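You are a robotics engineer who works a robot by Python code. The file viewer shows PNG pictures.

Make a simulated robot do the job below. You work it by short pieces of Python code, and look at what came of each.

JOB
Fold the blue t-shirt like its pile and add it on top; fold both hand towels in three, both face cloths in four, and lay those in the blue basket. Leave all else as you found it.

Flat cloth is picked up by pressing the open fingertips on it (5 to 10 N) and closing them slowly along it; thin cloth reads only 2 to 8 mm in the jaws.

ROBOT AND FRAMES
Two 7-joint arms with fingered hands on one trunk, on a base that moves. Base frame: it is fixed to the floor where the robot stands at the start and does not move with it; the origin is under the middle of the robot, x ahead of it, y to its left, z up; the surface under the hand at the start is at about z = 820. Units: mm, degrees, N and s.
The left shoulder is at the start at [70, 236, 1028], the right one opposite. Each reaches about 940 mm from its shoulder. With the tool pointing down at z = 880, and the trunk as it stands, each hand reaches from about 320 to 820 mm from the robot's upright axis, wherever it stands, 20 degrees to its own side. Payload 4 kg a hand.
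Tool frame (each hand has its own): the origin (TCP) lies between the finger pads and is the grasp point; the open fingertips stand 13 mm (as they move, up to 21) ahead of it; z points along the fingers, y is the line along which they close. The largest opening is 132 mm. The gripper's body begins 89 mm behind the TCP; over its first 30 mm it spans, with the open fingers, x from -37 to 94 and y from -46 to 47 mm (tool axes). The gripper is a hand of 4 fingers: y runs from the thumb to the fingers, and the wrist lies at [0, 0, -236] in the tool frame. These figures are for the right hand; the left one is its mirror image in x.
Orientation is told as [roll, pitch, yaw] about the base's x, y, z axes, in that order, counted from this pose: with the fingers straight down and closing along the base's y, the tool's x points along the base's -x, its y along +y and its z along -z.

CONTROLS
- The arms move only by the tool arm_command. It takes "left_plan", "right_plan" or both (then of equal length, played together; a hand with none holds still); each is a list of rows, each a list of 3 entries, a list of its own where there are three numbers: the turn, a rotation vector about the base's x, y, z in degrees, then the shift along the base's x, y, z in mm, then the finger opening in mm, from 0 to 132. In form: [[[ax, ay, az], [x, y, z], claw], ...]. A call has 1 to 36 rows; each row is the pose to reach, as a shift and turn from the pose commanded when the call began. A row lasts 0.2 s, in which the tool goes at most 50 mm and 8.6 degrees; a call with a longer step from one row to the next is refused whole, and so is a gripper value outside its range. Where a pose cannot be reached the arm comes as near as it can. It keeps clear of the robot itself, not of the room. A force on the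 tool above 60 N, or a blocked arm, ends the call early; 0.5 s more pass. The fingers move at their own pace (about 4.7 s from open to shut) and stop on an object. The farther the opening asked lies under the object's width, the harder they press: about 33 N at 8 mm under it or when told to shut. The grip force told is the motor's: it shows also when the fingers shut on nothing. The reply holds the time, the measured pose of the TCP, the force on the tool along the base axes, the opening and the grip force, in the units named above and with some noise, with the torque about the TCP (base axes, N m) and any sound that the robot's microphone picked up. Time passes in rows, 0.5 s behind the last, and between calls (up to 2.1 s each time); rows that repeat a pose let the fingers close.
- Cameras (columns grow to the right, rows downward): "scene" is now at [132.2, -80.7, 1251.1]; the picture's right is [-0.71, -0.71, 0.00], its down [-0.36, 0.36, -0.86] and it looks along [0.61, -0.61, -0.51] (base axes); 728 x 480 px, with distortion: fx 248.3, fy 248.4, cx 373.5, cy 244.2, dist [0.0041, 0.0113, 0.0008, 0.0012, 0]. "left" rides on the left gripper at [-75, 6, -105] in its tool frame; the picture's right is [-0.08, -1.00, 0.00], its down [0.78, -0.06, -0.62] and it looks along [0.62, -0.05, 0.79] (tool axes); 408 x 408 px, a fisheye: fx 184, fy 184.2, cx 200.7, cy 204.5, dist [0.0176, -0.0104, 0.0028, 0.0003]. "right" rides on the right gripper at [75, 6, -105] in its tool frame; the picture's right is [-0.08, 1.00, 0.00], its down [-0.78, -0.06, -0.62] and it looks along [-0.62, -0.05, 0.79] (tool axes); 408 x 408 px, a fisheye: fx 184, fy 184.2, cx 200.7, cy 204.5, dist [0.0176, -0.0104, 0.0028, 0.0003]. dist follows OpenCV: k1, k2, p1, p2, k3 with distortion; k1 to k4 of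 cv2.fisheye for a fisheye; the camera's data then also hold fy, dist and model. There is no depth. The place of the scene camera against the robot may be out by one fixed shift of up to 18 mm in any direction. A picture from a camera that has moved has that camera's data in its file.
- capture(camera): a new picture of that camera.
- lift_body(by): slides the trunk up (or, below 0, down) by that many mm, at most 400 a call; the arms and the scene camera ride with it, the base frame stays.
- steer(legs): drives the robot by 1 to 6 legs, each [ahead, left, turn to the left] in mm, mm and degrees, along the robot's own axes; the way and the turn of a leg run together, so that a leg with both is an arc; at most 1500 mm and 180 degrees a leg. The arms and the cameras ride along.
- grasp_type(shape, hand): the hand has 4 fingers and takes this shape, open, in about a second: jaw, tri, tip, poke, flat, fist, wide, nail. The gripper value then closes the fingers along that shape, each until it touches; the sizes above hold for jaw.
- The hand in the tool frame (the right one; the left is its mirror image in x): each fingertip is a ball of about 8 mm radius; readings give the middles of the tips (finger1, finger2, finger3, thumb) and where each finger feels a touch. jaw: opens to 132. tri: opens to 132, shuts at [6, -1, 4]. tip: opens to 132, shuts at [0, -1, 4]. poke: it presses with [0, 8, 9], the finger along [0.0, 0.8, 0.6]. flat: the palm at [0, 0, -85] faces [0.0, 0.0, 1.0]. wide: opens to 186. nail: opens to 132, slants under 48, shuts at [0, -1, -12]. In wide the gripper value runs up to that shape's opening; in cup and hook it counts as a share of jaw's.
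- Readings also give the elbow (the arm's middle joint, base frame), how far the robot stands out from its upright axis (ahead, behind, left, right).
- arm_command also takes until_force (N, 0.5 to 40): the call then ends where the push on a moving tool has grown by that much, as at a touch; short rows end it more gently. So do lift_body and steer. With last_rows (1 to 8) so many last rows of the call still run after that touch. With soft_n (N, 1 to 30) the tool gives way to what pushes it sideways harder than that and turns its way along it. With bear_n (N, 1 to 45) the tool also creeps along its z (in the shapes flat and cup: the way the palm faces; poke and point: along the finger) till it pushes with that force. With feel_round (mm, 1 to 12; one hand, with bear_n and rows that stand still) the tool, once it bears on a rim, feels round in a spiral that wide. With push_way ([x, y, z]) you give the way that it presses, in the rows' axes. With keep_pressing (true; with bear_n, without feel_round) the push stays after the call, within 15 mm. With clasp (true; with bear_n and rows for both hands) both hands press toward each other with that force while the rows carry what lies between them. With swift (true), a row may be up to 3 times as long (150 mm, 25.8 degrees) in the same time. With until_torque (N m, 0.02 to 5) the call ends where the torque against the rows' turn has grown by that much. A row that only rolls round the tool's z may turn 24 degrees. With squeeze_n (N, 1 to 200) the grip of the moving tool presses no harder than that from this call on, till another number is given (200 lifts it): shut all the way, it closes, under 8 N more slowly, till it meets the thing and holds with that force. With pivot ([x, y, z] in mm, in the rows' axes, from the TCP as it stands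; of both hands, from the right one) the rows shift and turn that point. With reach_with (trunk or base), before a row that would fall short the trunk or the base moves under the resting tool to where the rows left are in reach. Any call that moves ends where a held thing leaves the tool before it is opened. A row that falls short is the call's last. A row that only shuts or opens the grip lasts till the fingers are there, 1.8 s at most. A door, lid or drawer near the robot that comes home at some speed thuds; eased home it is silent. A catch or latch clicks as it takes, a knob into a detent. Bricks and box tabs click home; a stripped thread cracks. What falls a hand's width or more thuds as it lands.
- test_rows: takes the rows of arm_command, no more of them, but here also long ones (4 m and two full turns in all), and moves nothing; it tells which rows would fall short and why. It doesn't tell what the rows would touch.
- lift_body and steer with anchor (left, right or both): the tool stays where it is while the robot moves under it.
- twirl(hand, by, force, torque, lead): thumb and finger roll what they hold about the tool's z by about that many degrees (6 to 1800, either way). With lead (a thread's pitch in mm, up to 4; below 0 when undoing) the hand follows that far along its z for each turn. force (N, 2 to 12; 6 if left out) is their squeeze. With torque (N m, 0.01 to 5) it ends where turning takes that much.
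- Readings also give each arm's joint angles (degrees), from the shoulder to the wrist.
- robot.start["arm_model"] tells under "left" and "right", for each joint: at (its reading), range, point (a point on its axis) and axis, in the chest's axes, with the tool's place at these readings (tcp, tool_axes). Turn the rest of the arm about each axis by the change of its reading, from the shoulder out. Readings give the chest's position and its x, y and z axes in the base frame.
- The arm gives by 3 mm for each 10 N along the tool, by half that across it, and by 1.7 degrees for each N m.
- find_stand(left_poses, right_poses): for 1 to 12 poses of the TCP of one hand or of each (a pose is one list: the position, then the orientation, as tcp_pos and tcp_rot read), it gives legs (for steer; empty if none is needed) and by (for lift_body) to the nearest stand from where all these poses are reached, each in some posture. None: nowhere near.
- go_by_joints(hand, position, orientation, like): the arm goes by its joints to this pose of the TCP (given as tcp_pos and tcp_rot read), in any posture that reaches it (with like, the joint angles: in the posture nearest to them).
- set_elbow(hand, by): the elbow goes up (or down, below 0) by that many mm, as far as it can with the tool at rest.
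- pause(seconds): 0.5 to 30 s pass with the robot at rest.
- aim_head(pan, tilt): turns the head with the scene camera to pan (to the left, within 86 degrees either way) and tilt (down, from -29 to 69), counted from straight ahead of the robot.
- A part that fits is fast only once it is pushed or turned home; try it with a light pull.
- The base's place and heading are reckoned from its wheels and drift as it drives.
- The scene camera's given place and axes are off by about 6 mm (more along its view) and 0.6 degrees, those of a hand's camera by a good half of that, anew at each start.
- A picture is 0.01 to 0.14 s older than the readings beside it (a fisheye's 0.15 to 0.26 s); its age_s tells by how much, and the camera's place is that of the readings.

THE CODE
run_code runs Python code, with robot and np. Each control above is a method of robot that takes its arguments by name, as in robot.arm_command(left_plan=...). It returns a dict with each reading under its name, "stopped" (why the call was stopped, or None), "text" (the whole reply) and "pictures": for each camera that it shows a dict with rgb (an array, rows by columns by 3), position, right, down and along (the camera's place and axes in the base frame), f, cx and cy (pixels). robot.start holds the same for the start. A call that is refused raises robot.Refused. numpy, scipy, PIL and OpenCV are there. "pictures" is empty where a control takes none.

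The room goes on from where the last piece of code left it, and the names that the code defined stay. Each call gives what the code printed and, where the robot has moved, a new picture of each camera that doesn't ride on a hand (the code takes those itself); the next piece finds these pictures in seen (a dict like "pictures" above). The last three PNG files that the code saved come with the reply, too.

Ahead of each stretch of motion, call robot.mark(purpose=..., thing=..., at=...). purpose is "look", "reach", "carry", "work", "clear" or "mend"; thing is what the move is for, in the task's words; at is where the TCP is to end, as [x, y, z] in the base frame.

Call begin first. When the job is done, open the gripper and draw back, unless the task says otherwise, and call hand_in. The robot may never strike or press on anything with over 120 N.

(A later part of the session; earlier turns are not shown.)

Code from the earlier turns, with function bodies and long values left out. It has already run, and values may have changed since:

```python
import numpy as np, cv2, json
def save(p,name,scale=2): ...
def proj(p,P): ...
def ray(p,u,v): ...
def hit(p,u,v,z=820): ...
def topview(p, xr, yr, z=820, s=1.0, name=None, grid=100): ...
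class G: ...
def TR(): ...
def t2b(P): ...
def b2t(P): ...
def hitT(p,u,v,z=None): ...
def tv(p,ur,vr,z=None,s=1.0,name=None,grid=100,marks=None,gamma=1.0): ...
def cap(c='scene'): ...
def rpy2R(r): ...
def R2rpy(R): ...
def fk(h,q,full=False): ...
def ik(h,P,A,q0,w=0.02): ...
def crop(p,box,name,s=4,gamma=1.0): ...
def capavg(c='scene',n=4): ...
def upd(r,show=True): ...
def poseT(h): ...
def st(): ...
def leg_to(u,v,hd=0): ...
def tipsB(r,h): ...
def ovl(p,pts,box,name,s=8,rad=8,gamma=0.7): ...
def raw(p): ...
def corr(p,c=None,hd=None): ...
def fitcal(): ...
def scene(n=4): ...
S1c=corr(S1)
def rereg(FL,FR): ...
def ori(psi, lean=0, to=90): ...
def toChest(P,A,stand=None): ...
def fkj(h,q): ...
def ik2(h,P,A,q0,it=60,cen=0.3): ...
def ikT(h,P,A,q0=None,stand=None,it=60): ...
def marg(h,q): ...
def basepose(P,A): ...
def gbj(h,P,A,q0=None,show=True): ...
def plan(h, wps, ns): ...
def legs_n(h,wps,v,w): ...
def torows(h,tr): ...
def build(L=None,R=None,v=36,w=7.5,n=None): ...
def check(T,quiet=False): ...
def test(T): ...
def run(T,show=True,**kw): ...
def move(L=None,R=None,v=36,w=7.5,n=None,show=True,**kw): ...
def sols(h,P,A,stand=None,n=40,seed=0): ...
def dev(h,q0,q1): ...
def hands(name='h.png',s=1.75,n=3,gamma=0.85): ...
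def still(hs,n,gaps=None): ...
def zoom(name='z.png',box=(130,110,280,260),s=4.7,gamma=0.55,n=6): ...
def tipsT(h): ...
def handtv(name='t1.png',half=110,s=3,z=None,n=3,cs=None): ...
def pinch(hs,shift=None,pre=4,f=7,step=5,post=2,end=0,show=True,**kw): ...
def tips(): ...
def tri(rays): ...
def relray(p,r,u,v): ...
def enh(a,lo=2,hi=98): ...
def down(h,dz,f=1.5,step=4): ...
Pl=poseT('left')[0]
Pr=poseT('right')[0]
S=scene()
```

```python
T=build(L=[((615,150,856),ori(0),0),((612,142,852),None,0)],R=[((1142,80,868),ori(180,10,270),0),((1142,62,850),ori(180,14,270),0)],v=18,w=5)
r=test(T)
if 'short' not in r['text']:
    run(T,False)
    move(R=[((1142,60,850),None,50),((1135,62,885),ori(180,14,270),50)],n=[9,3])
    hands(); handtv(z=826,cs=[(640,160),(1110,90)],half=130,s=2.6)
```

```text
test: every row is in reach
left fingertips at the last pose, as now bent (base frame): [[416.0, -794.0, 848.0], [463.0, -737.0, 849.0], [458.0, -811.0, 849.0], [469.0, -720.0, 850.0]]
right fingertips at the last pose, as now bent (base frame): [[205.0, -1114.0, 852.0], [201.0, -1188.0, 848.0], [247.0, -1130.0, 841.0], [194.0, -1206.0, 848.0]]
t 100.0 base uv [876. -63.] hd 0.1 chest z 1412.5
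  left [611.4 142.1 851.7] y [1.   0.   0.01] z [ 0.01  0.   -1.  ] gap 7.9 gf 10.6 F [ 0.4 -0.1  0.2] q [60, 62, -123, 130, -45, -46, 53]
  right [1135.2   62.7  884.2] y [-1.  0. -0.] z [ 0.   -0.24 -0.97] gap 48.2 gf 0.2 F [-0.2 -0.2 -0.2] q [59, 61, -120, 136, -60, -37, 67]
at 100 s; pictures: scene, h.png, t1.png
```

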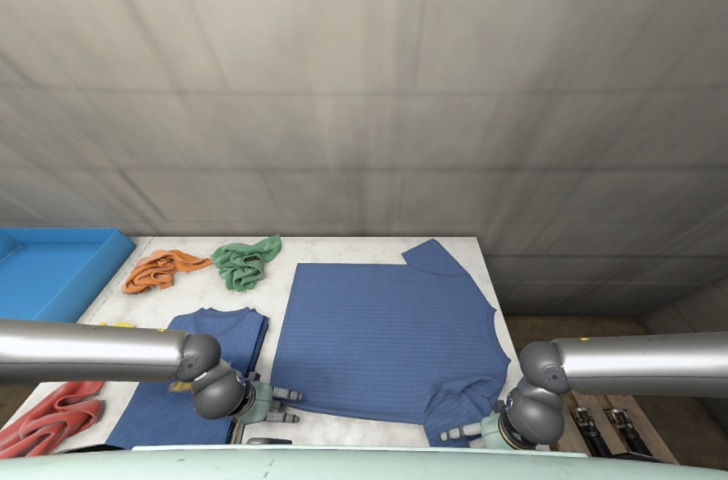

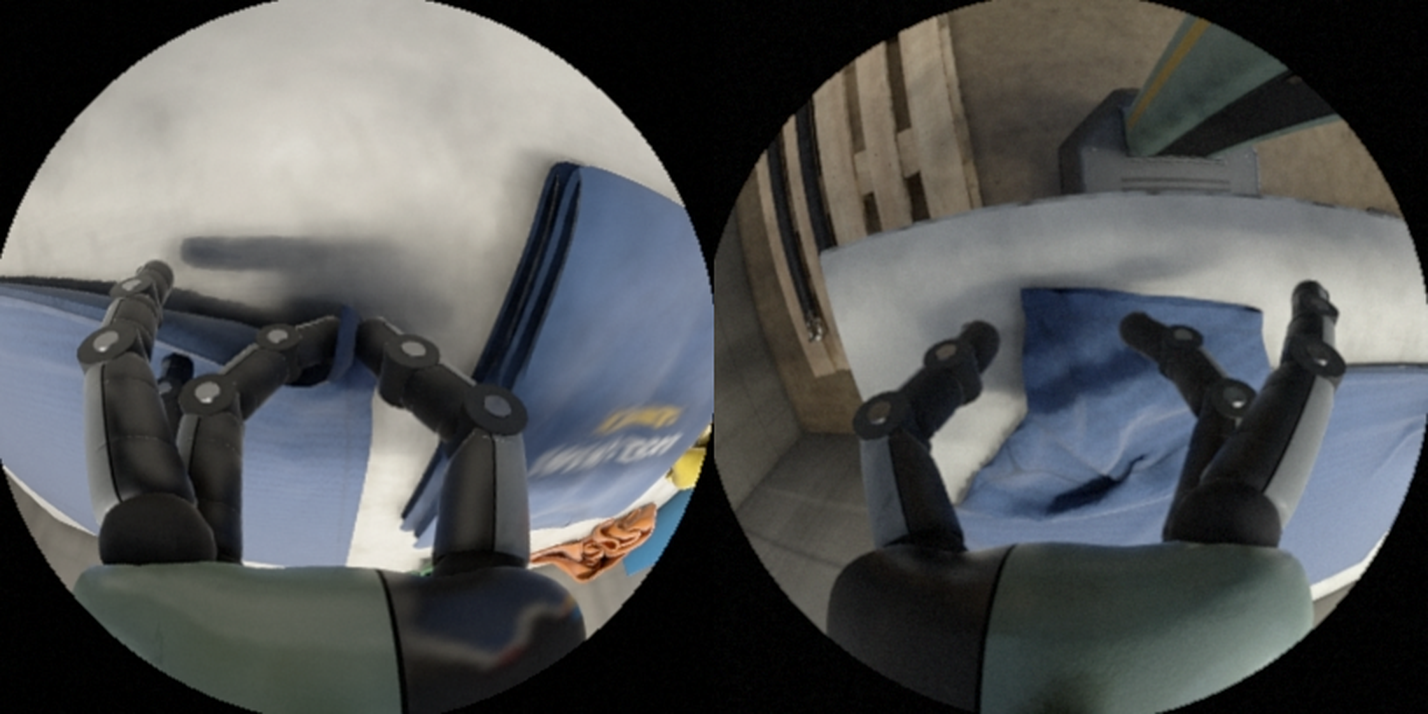

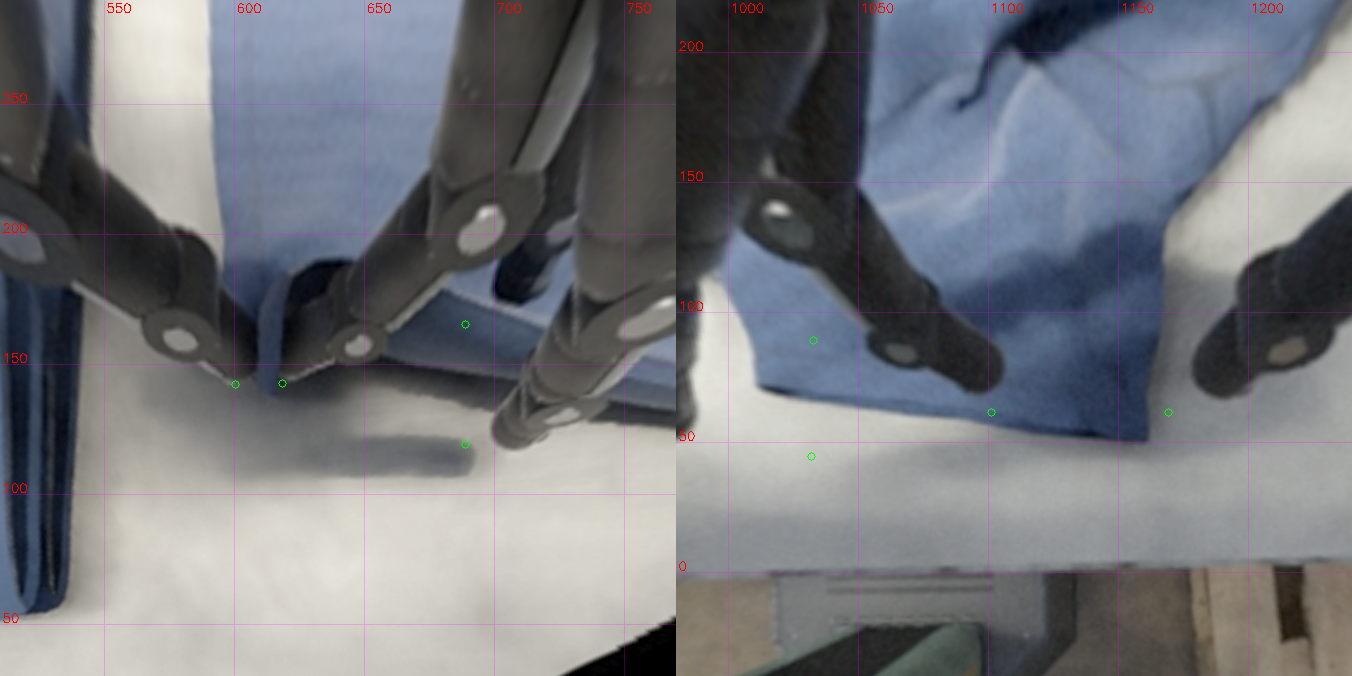

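```python
def bis(c,psi,d): return np.array([c[0]+d*np.cos(np.radians(psi)),c[1]+d*np.sin(np.radians(psi))])
c=bis((1161,51),130,32)
robot.mark(purpose='reach',thing='blue t-shirt, near sleeve tip',at=t2b([*c,838]).tolist())
T=build(R=[((*c,865),ori(135,2,130),42),((*c,842),ori(130,1,130),42)],v=18)
r=test(T)
if 'short' not in r['text']:
    run(T,False)
    pinch(['right'],pre=4,f=5,end=0,post=2,squeeze_n=10)
    tips(); zoom(box=(110,100,300,290),s=3.7)
```

```text
test: every row is in reach
right fingertips at the last pose, as now bent (base frame): [[302.0, -1144.0, 857.0], [243.0, -1188.0, 837.0], [317.0, -1187.0, 856.0], [180.0, -1210.0, 838.0]]
t 108.2 base uv [876. -63.] hd 0.1 chest z 1412.5
  left [611.6 142.  851.8] y [1.   0.   0.01] z [ 0.01  0.   -1.  ] gap 7.9 gf 9.4 F [ 0.1 -0.2  0.1] q [60, 61, -123, 130, -45, -46, 53]
  right [1140.4   75.4  836.6] y [-0.64  0.76  0.02] z [-0.01  0.02 -1.  ] gap 11.0 gf 10.0 F [1.  0.1 5.6] q [44, 68, -121, 131, -24, -55, 81]
   > right_touch: [-, -, -, [2.9, -14.2, 12.3]]
left [[-23.3, 77.6, 4.1], [0.4, 7.2, 2.9], [22.7, 77.6, 2.9], [0.1, -11.0, 2.3]] Tq [ 0.02 -0.02  0.  ] []
right [[23.2, 86.0, 0.2], [0.1, 4.5, 1.8], [-23.0, 78.1, 4.2], [0.6, -13.1, 2.1]] Tq [-0.07 -0.02  0.01] [('right_touch', [None, None, None, [2.9, -14.2, 12.3]])]
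at 108 s; pictures: scene, z.png
```

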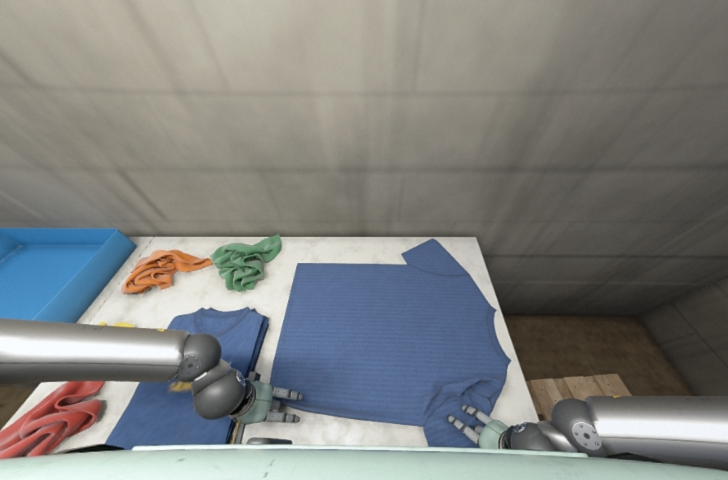

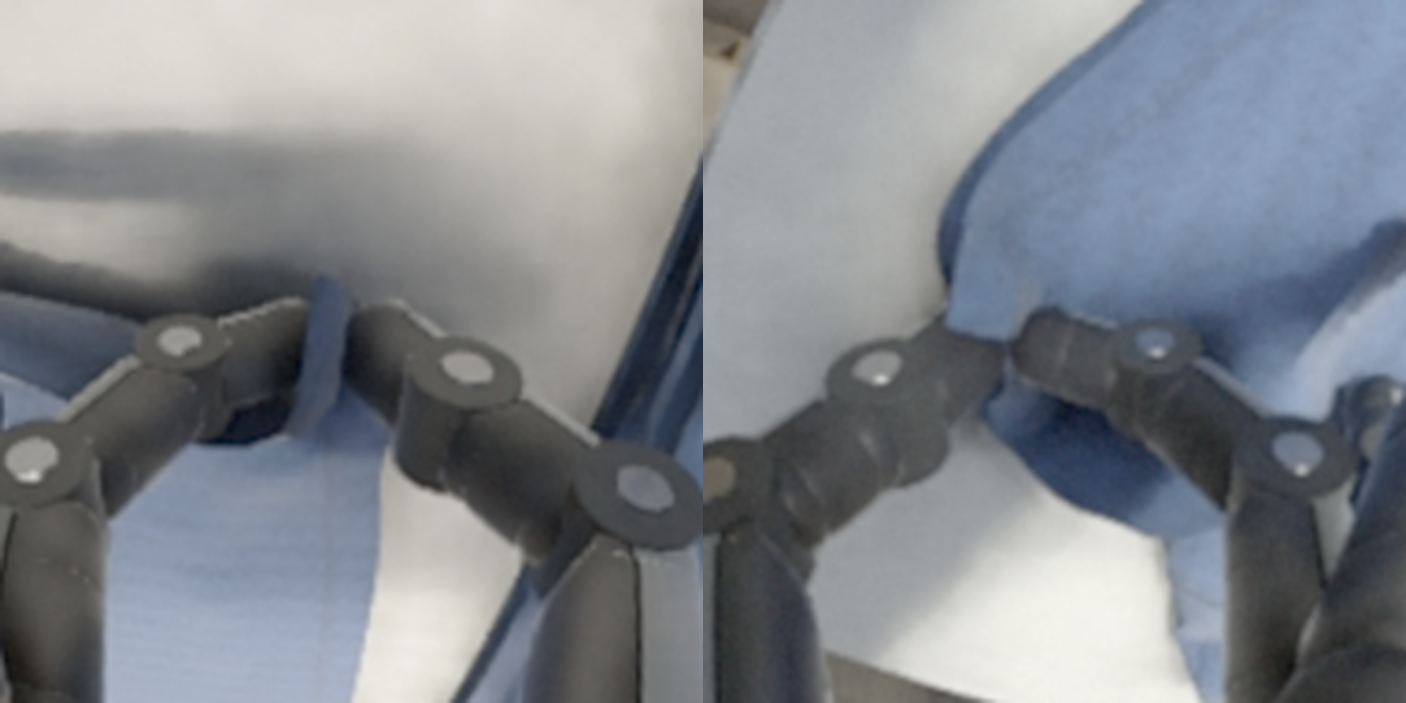

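```python
robot.mark(purpose='work',thing='blue t-shirt, fold the near side in',at=t2b([1122,370,880]).tolist())
move(L=[((612,150,860),ori(0,0),0),((612,175,874),ori(0,10,270),0),((612,212,880),ori(0,20,270),0),((612,250,868),ori(0,28,270),0)],
     R=[((1136,85,880),ori(128),0),((1128,135,950),ori(118),0),((1122,215,985),ori(108,5,270),0),((1122,335,925),ori(102,10,270),0)],v=26,w=5)
tips(); hands(); S=scene(); tv(S,(500,1350),(50,650),s=1.6,name='t0.png',gamma=0.7)
```

```text
t 109.8 base uv [876. -63.] hd 0.1 chest z 1413.1
  left [612.1 167.6 871.9] y [ 1.   -0.01 -0.  ] z [-0.   -0.13 -0.99] gap 7.9 gf 9.8 F [ 0.2 -0.3  0.1] q [67, 58, -119, 127, -59, -31, 62]
  right [1131.4  107.7  920.5] y [-0.54  0.84 -0.  ] z [-0. -0. -1.] gap 6.4 gf 9.9 F [ 0.  -0.1 -0.1] q [53, 67, -109, 144, -65, -50, 126]
   > right hand out of reach, approached as far as the arm can: row 5 (row 5: joint 4 at its end (1 is at the shoulder); short by 18.0 mm and 2.0 degrees)
left [[-23.3, 77.6, 4.1], [0.4, 7.2, 2.9], [22.7, 77.6, 2.9], [0.1, -11.0, 2.3]] Tq [ 0.05 -0.    0.  ] []
right [[23.2, 86.0, 0.2], [-0.1, 4.9, 3.9], [-23.0, 78.1, 4.2], [0.1, -12.6, 3.0]] Tq [0.02 0.02 0.  ] []
at 110 s; pictures: scene, h.png, t0.png
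```

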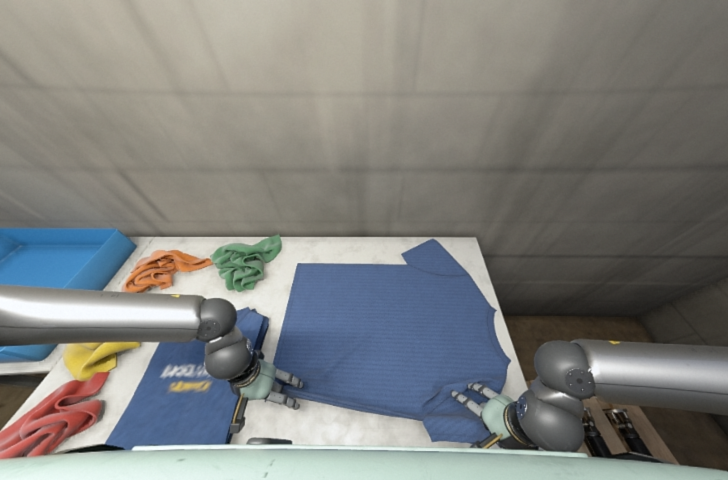

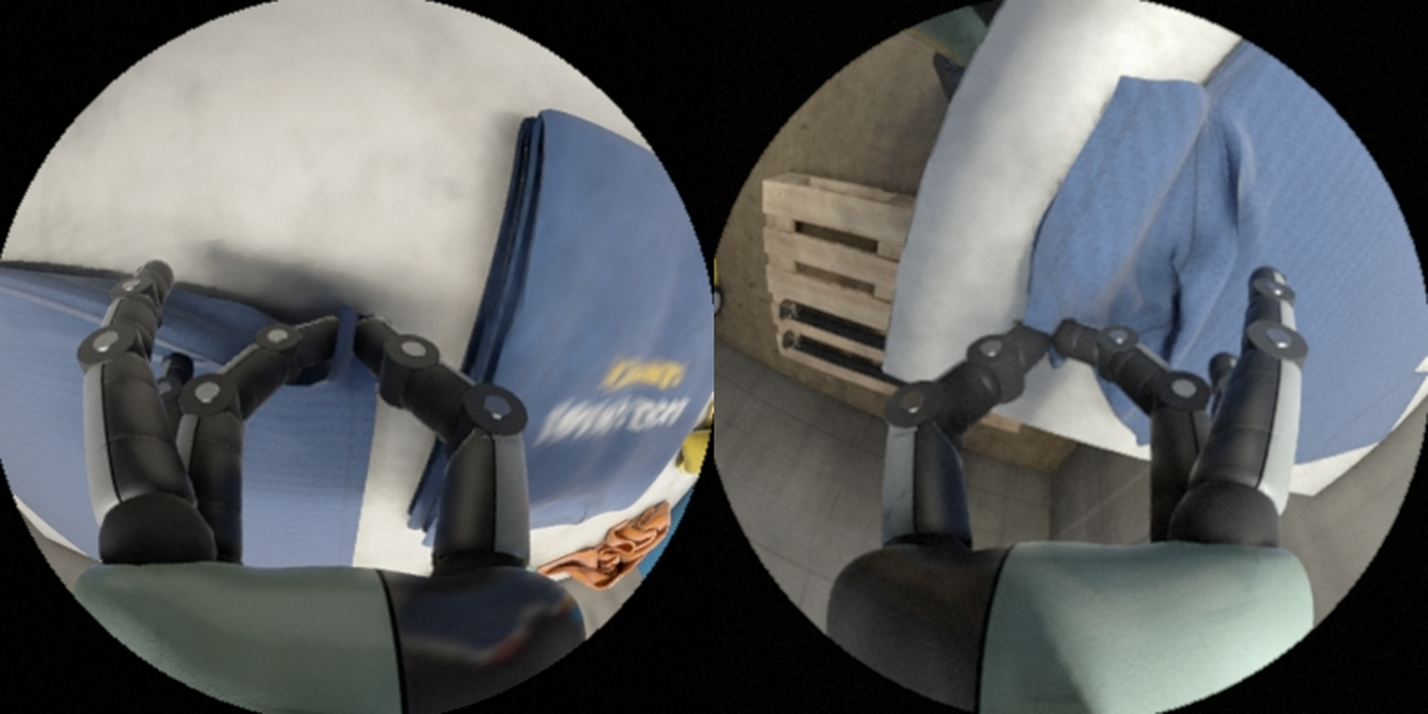

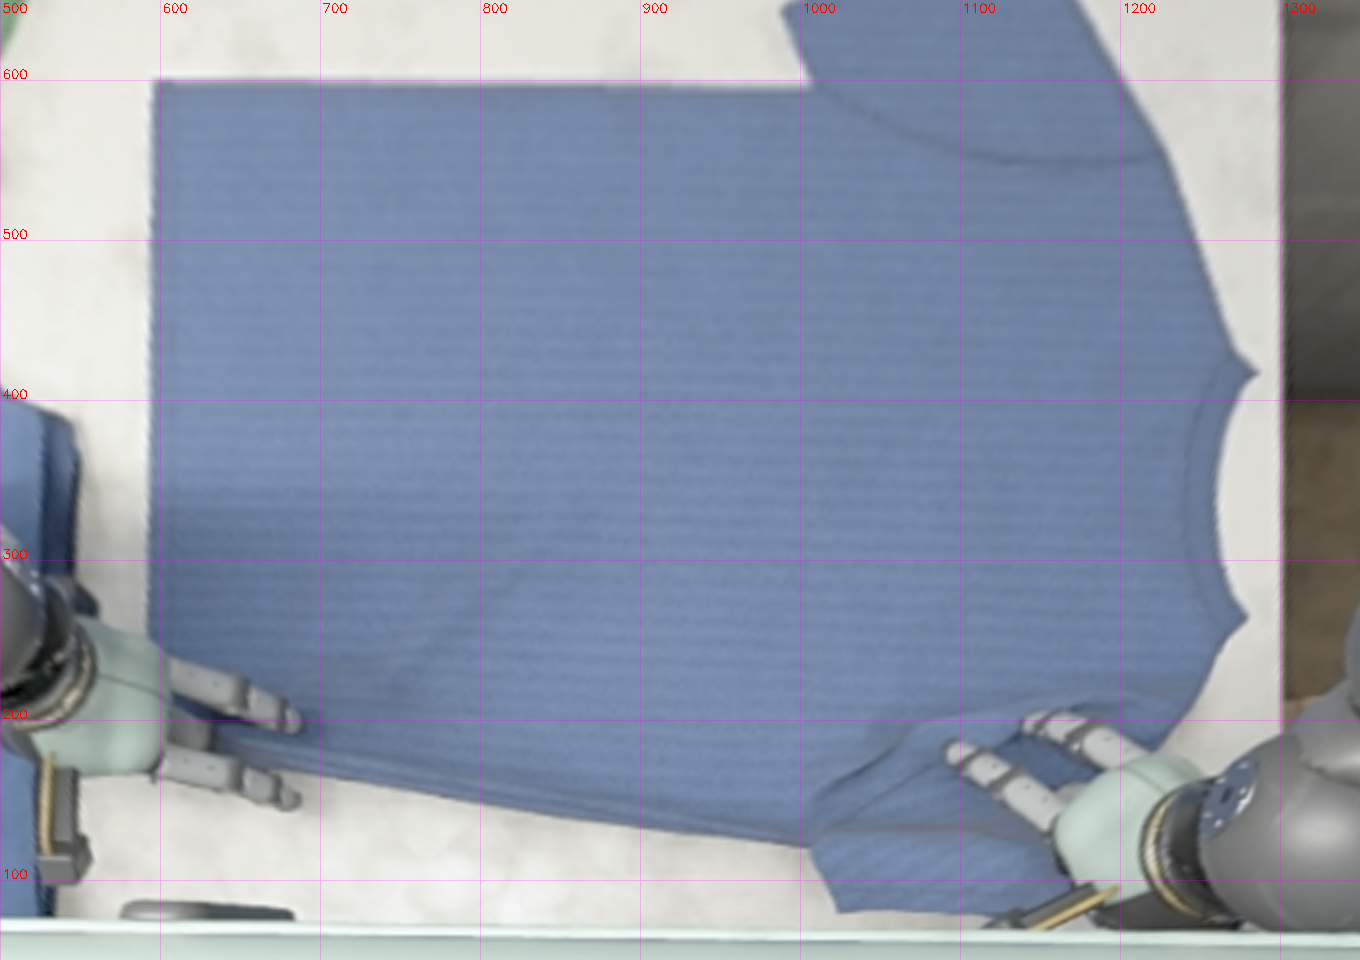

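```python
def move(L=None,R=None,v=36,w=7.5,n=None,show=True,**kw):
    T=build(L,R,v,w,n); N=len(next(iter(T.values()))); idx=np.unique(np.linspace(0,N-1,min(N,36)).round().astype(int))
    r=robot.test_rows(**{h+'_plan':torows(h,[tr[i] for i in idx]) for h,tr in T.items()})
    if 'short' in r['text']: raise RuntimeError('not moved: '+r['text'][:600])
    return run(T,show,**kw)
move(L=[((612,185,877),ori(0,13,270),0),((612,215,880),ori(0,20,270),0),((612,250,868),ori(0,28,270),0)],
     R=[((1128,160,945),ori(120,10,270),0),((1122,240,975),ori(110,12,270),0),((1122,335,925),ori(104,12,270),0)],v=26,w=5)
tips(); hands(); S=scene(); tv(S,(500,1350),(50,650),s=1.6,name='t0.png',gamma=0.7)
```

```text
t 113.0 base uv [876. -63.] hd 0.1 chest z 1413.5
  left [612.8 250.  867.5] y [1. 0. 0.] z [ 0.   -0.47 -0.88] gap 7.9 gf 10.6 F [ 0.2 -0.5  0.2] q [71, 42, -114, 97, -72, 4, 54]
  right [1122.1  335.9  924.8] y [-0.25  0.95 -0.2 ] z [-0.   -0.21 -0.98] gap 6.2 gf 9.9 F [ 0.1  0.1 -0.3] q [81, 46, -112, 105, -70, -3, 134]
left [[-23.3, 77.6, 4.1], [0.4, 7.2, 2.9], [22.7, 77.6, 2.9], [0.1, -11.0, 2.3]] Tq [ 0.08 -0.    0.  ] []
right [[23.2, 86.0, 0.2], [-0.1, 4.9, 3.9], [-23.0, 78.1, 4.2], [0.1, -12.6, 3.0]] Tq [-0.04  0.02 -0.01] []
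at 114 s; pictures: scene, h.png, t0.png
```

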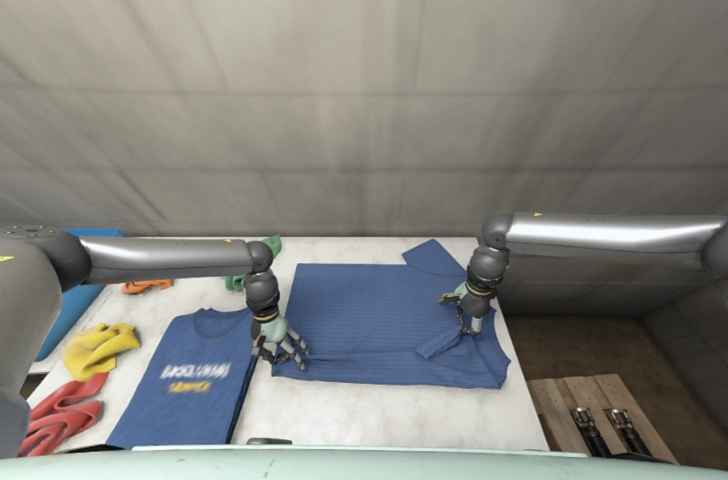

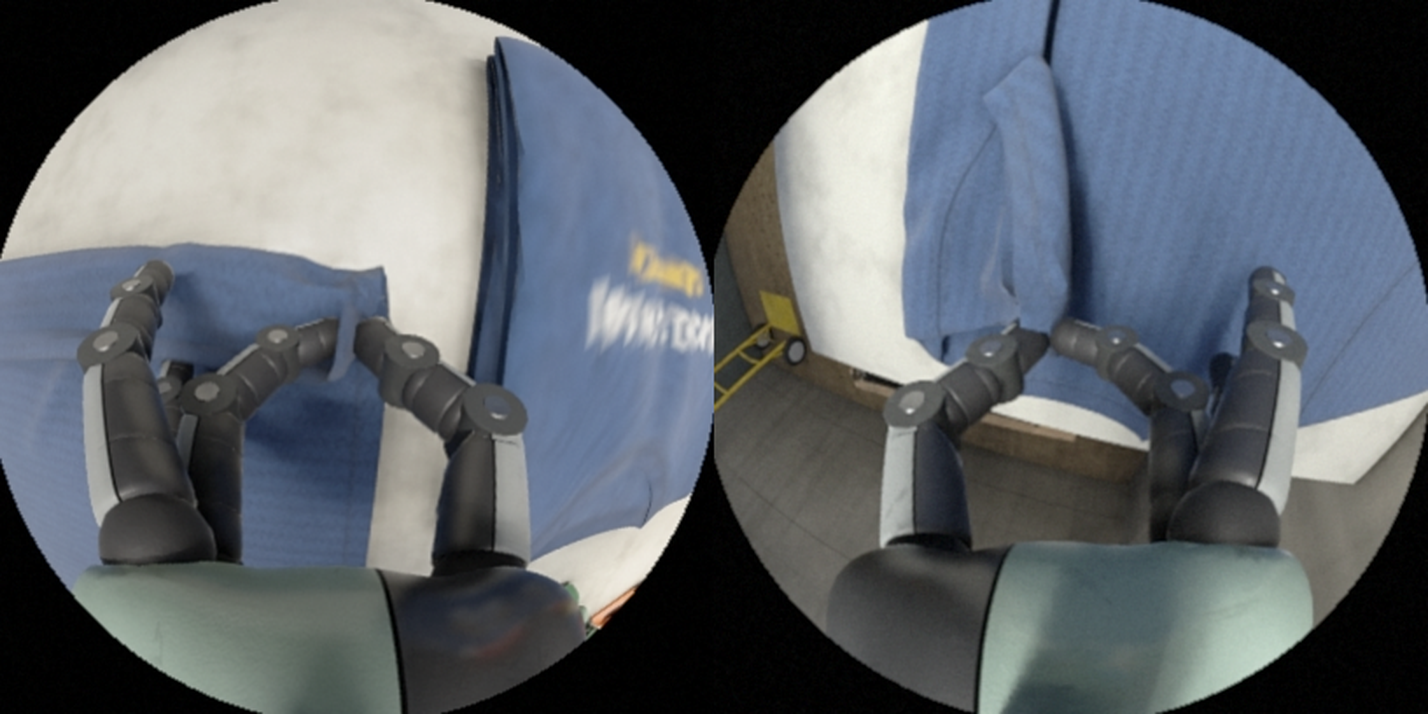

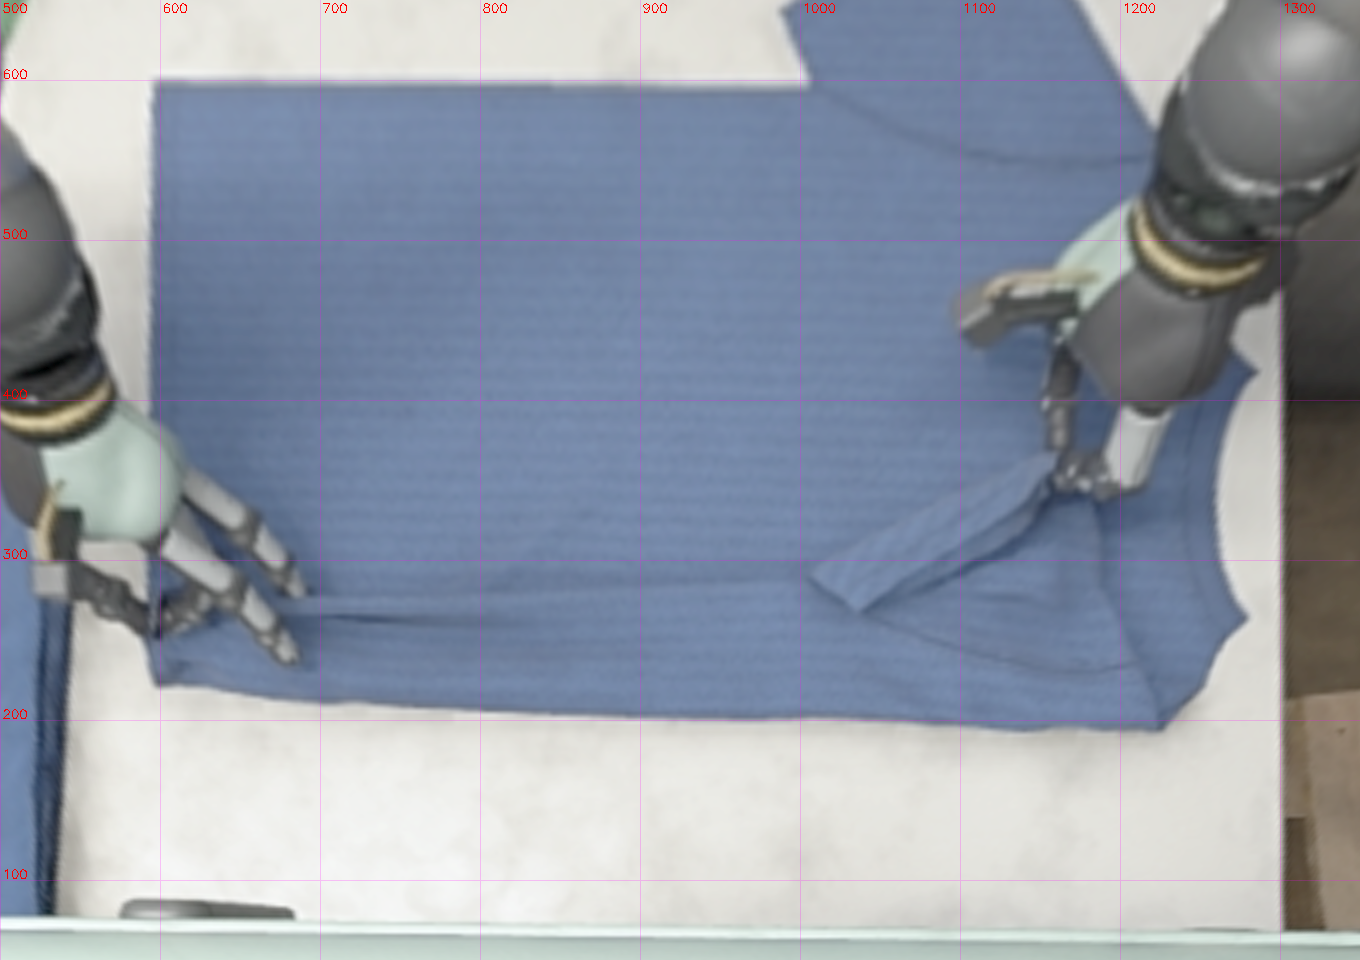

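```python
move(L=[((610,256,858),None,0),((608,262,850),None,0)],R=[((1126,378,885),ori(104,8,270),0),((1130,408,852),ori(104,3,270),0)],v=18,w=5)
S=scene(); tv(S,(500,1350),(50,650),s=1.6,name='t0.png',gamma=0.7)
```

```text
t 115.6 base uv [876. -63.] hd 0.1 chest z 1412.9
  left [607.2 263.1 850. ] y [1. 0. 0.] z [ 0.   -0.47 -0.88] gap 7.9 gf 9.5 F [ 0.3 -0.1  0.3] q [70, 41, -114, 91, -71, 5, 50]
  right [1130.1  408.   851.9] y [-0.24  0.97 -0.05] z [-0.   -0.06 -1.  ] gap 6.2 gf 10.1 F [ 0.  -0.3 -0.1] q [75, 40, -114, 90, -58, -9, 125]
at 116 s; pictures: scene, t0.png
```

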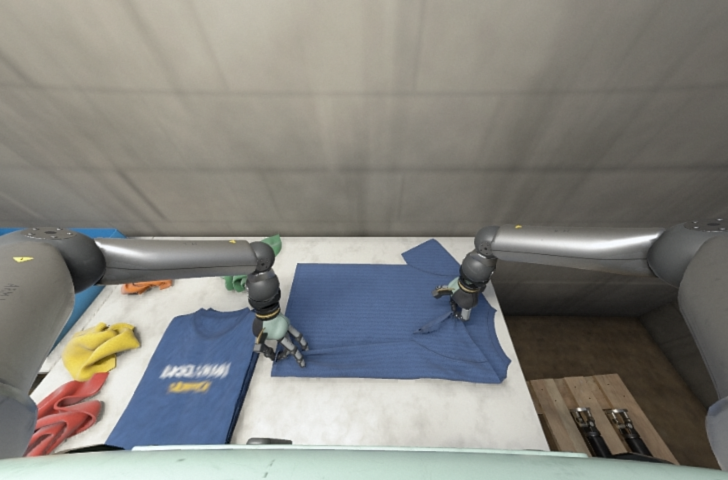

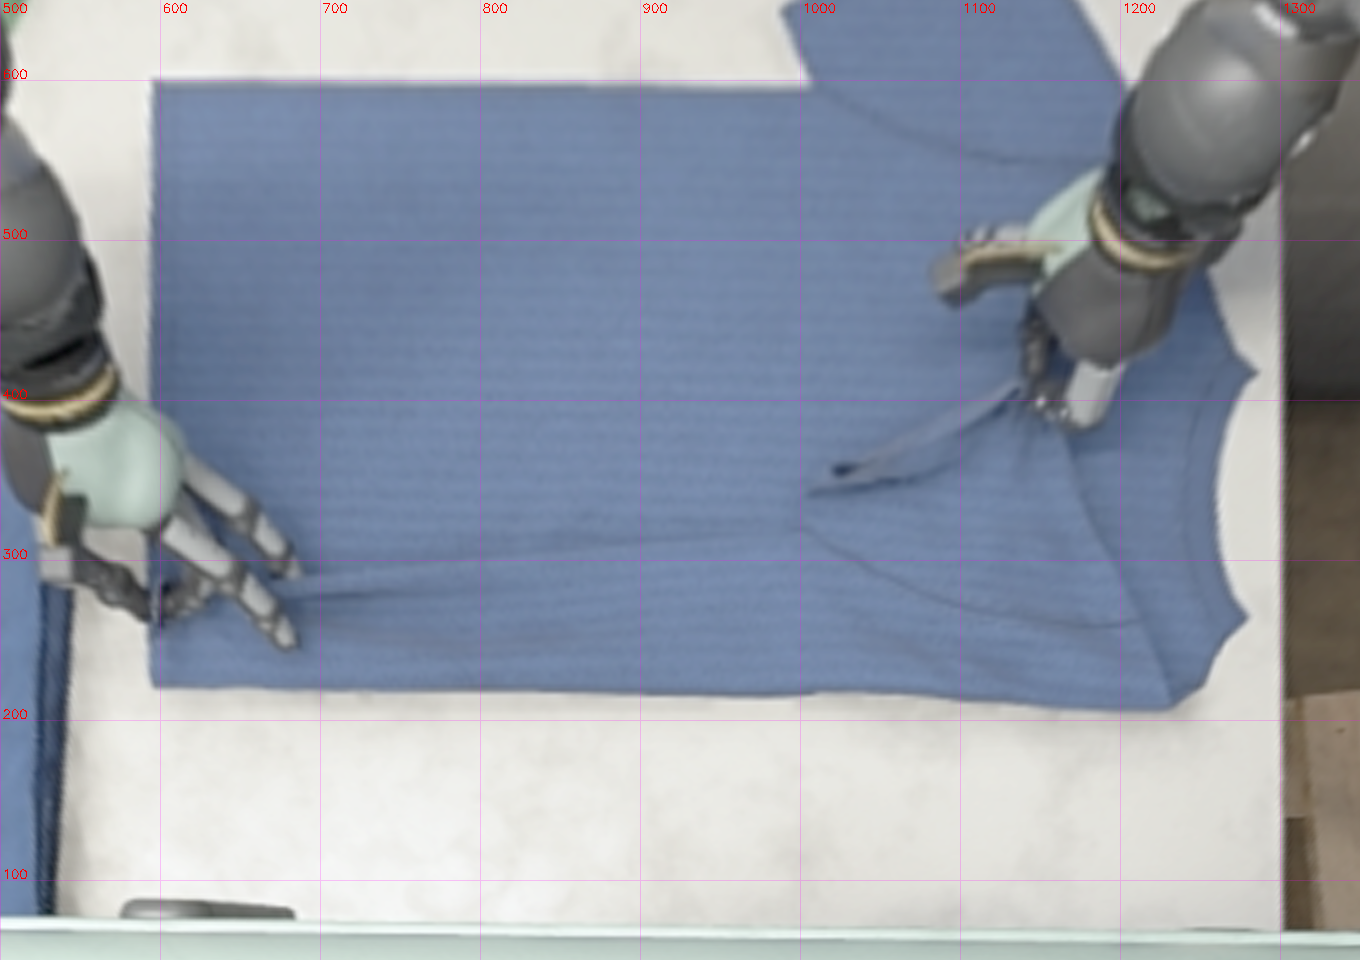

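```python
robot.mark(purpose='clear',thing='blue t-shirt',at=t2b([630,400,930]).tolist())
move(L=[((606,272,849),None,30),((610,310,856),ori(0,24,270),42),((625,400,930),ori(-25),42)],R=[((1128,428,849),None,30),((1124,465,852),ori(104),42),((1115,500,930),ori(135),42)],n=[6,4,5])
S=scene(); tv(S,(500,1350),(100,800),s=1.4,name='t0.png',gamma=0.7)
print('wall',hitT(S1c,545,263,0),hitT(S1c,620,263,0),hitT(S,560,316,0),hitT(S,630,316,0))
```

```text
t 120.0 base uv [876. -63.] hd 0.1 chest z 1413.0
  left [624.9 398.6 929.8] y [ 0.9  -0.43  0.  ] z [ 0.   -0.01 -1.  ] gap 41.4 gf 0.1 F [-0.1 -0.4  0.2] q [84, 46, -113, 105, -64, -11, 32]
  right [1114.8  500.2  930. ] y [-0.71  0.71  0.  ] z [ 0.  0. -1.] gap 41.1 gf 0.3 F [ 0.  -0.1  0. ] q [87, 34, -118, 83, -60, 1, 95]
wall [2107.57833893  754.37190515    0.        ] [2623.75462324  753.14786041    0.        ] [2127.972479    739.69439306    0.        ] [2580.78173218  747.73501769    0.        ]
at 120 s; pictures: scene, t0.png
```

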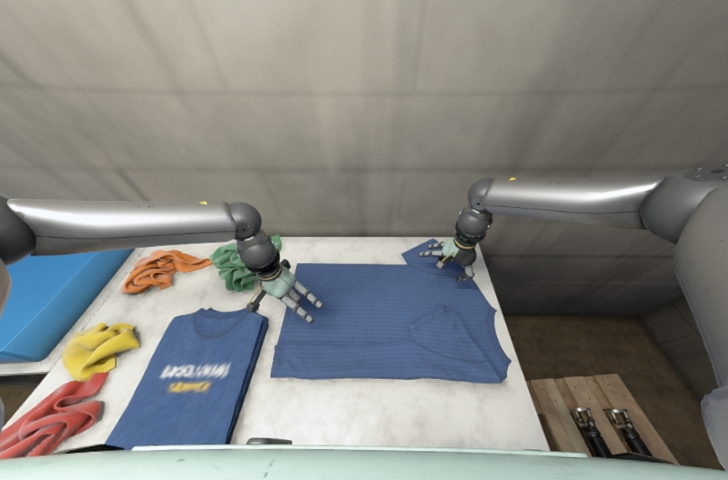

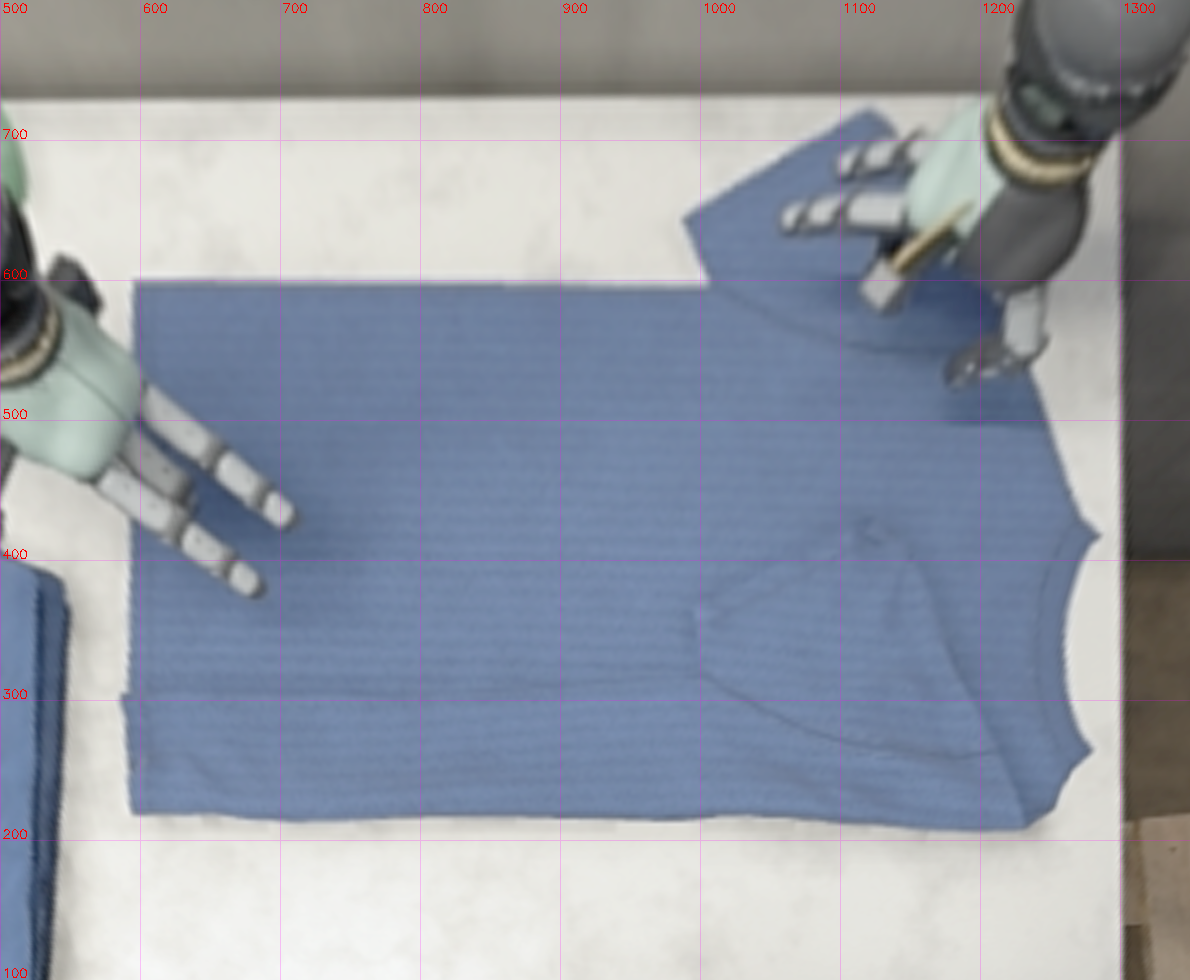

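```python
robot.mark(purpose='reach',thing='blue t-shirt, far hem corner and far sleeve',at=t2b([1121,688,838]).tolist())
upd(robot.steer(legs=[leg_to(876,-28)]),False)
upd(robot.lift_body(by=-40),False)
c=bis((596,599),-45,30)
move(L=[((*c,872),ori(-45,1,-45),42)],R=[((1118,672,880),ori(200,14,110),42)])
handtv(z=823)
```

```text
t 124.8 base uv [875. -36.] hd -0.1 chest z 1373.0
  left [617.9 578.3 870.1] y [ 0.7  -0.71  0.02] z [ 0.01 -0.01 -1.  ] gap 41.4 gf 0.0 F [ 0.1 -0.4  0.8] q [83, 28, -116, 65, -60, 7, -5]
  right [1117.6  673.   879. ] y [-0.94 -0.35  0.  ] z [-0.08  0.22 -0.97] gap 41.1 gf 0.3 F [ 0.   0.  -0.3] q [86, 24, -126, 58, -42, 10, 23]
at 125 s; pictures: scene, t1.png
```

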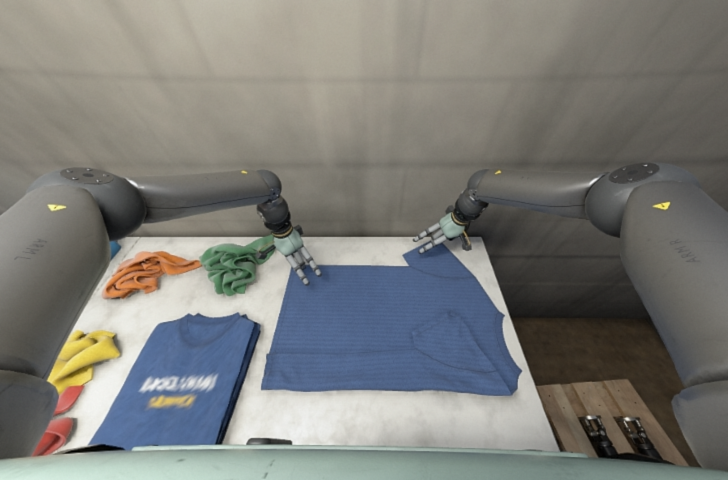

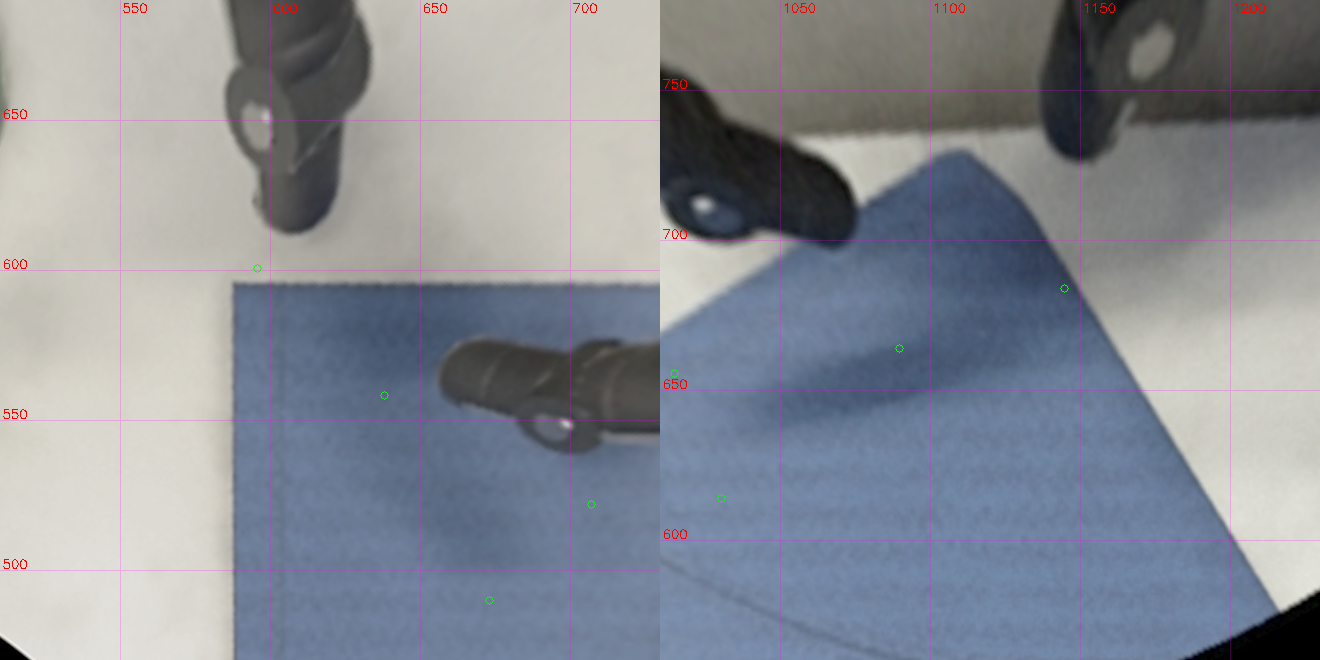

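```python
move(L=[((610,573,838),ori(-45,1,-45),42)],R=[((1107,690,843),ori(215,13,125),42)],v=12,show=False)
pinch(['left','right'],pre=4,f=5,end=0,post=2,squeeze_n=10)
tips(); zoom(box=(110,100,300,290),s=3.7)
```

```text
t 133.7 base uv [875. -36.] hd -0.1 chest z 1373.7
  left [609.6 575.  830. ] y [ 0.71 -0.71  0.01] z [ 0.01 -0.01 -1.  ] gap 9.7 gf 9.7 F [0.  0.2 5.6] q [78, 27, -117, 60, -57, 7, -7]
  right [1105.3  692.8  834.3] y [-0.82 -0.57  0.  ] z [-0.13  0.19 -0.97] gap 9.2 gf 9.8 F [0.2 0.3 5.3] q [77, 13, -129, 34, -38, 25, 6]
   > left_touch: [-, -, -, [-2.0, -13.2, 13.7]]
   > right_touch: [-, -, -, [6.1, -11.5, 13.0]]
left [[-23.3, 83.7, 1.4], [0.4, 6.9, 3.2], [23.3, 78.3, 3.2], [-0.5, -11.5, 2.3]] Tq [0.1  0.02 0.  ] [('left_touch', [None, None, None, [-2.0, -13.2, 13.7]])]
right [[22.6, 86.1, -0.2], [0.3, 6.5, 1.8], [-23.1, 81.0, 2.2], [0.1, -11.1, 2.0]] Tq [-0.16  0.15  0.01] [('right_touch', [None, None, None, [6.1, -11.5, 13.0]])]
at 134 s; pictures: scene, z.png
```

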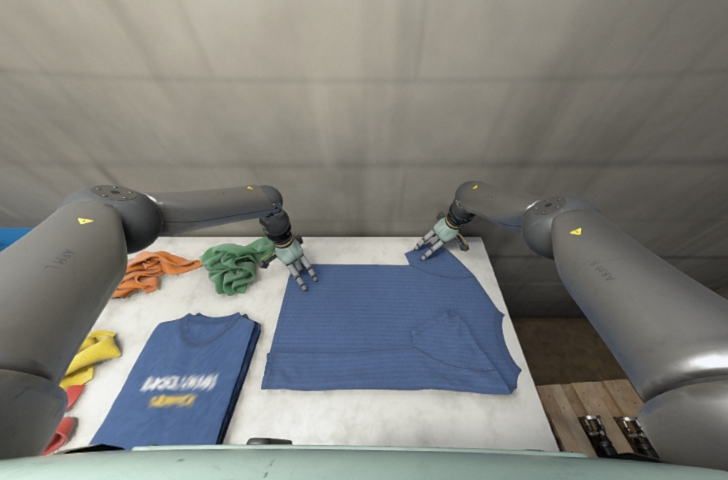

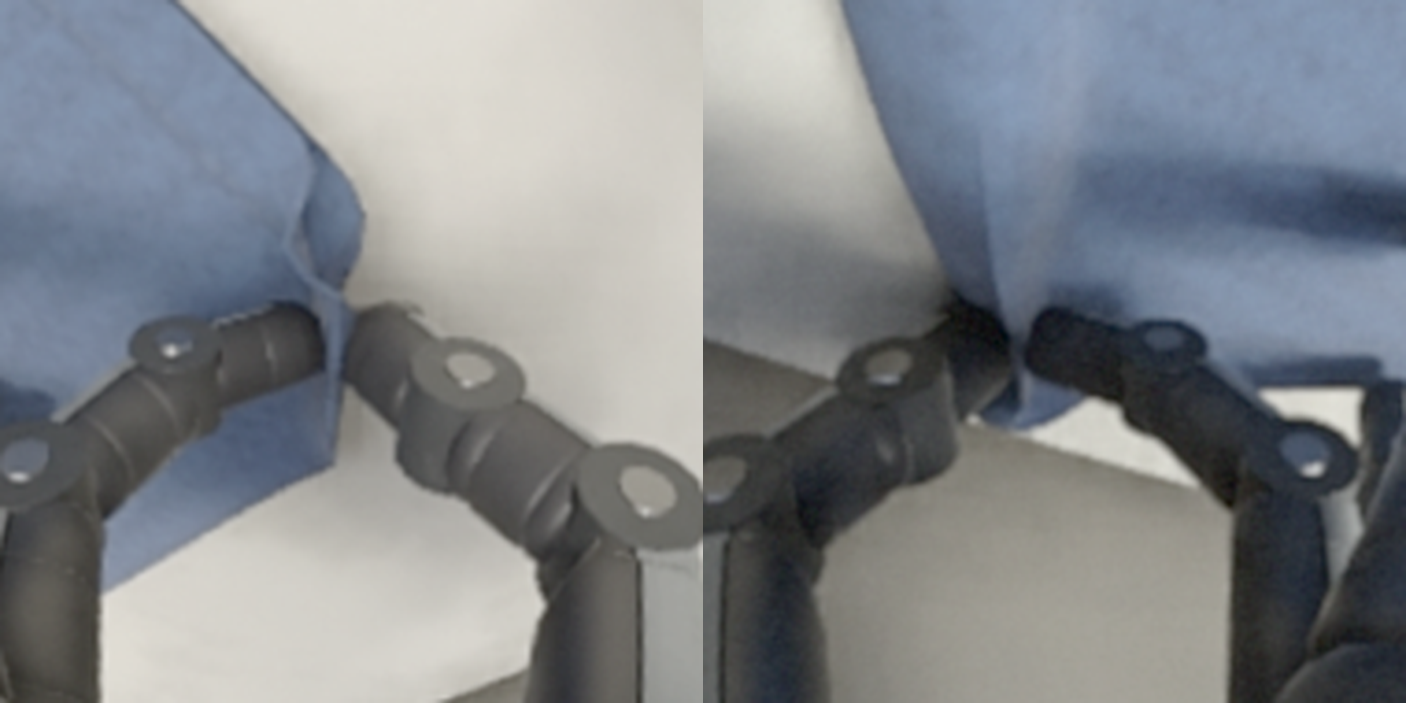

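```python
robot.mark(purpose='work',thing='blue t-shirt, fold the far side in',at=t2b([1112,330,860]).tolist())
move(L=[((610,562,852),ori(-50),0),((610,535,872),ori(-65),0),((610,498,880),ori(-90,4,90),0),((610,466,868),ori(-112,8,90),0)],
     R=[((1107,668,868),ori(212,13,120),0),((1110,590,928),ori(200,16,105),0),((1113,485,962),ori(182,22,90),0),((1115,385,915),ori(165,28,80),0)],v=28,w=6)
tips(); hands(); S=scene(); tv(S,(500,1350),(100,750),s=1.5,name='t0.png',gamma=0.7)
```

```text
t 137.9 base uv [875. -36.] hd -0.1 chest z 1372.2
  left [610.2 464.3 866.3] y [-0.37 -0.92 -0.13] z [-0.    0.14 -0.99] gap 9.0 gf 10.1 F [ 0.1 -0.1  0.1] q [88, 45, -124, 103, -50, -16, -57]
  right [1114.2  384.4  911.9] y [-0.97  0.25  0.04] z [ 0.08  0.46 -0.88] gap 4.2 gf 4.7 F [ 0.1 -0.1 -0.2] q [80, 50, -120, 131, -60, -57, 88]
left [[-22.4, 77.8, 4.3], [0.4, 6.9, 3.2], [23.3, 78.3, 3.2], [0.5, -10.2, 2.5]] Tq [0.01 0.01 0.01] []
right [[23.3, 84.5, 1.9], [-0.2, 8.3, 4.0], [-23.3, 83.9, 1.4], [-0.5, -10.8, 2.8]] Tq [0.02 0.04 0.02] []
at 139 s; pictures: scene, h.png, t0.png
```

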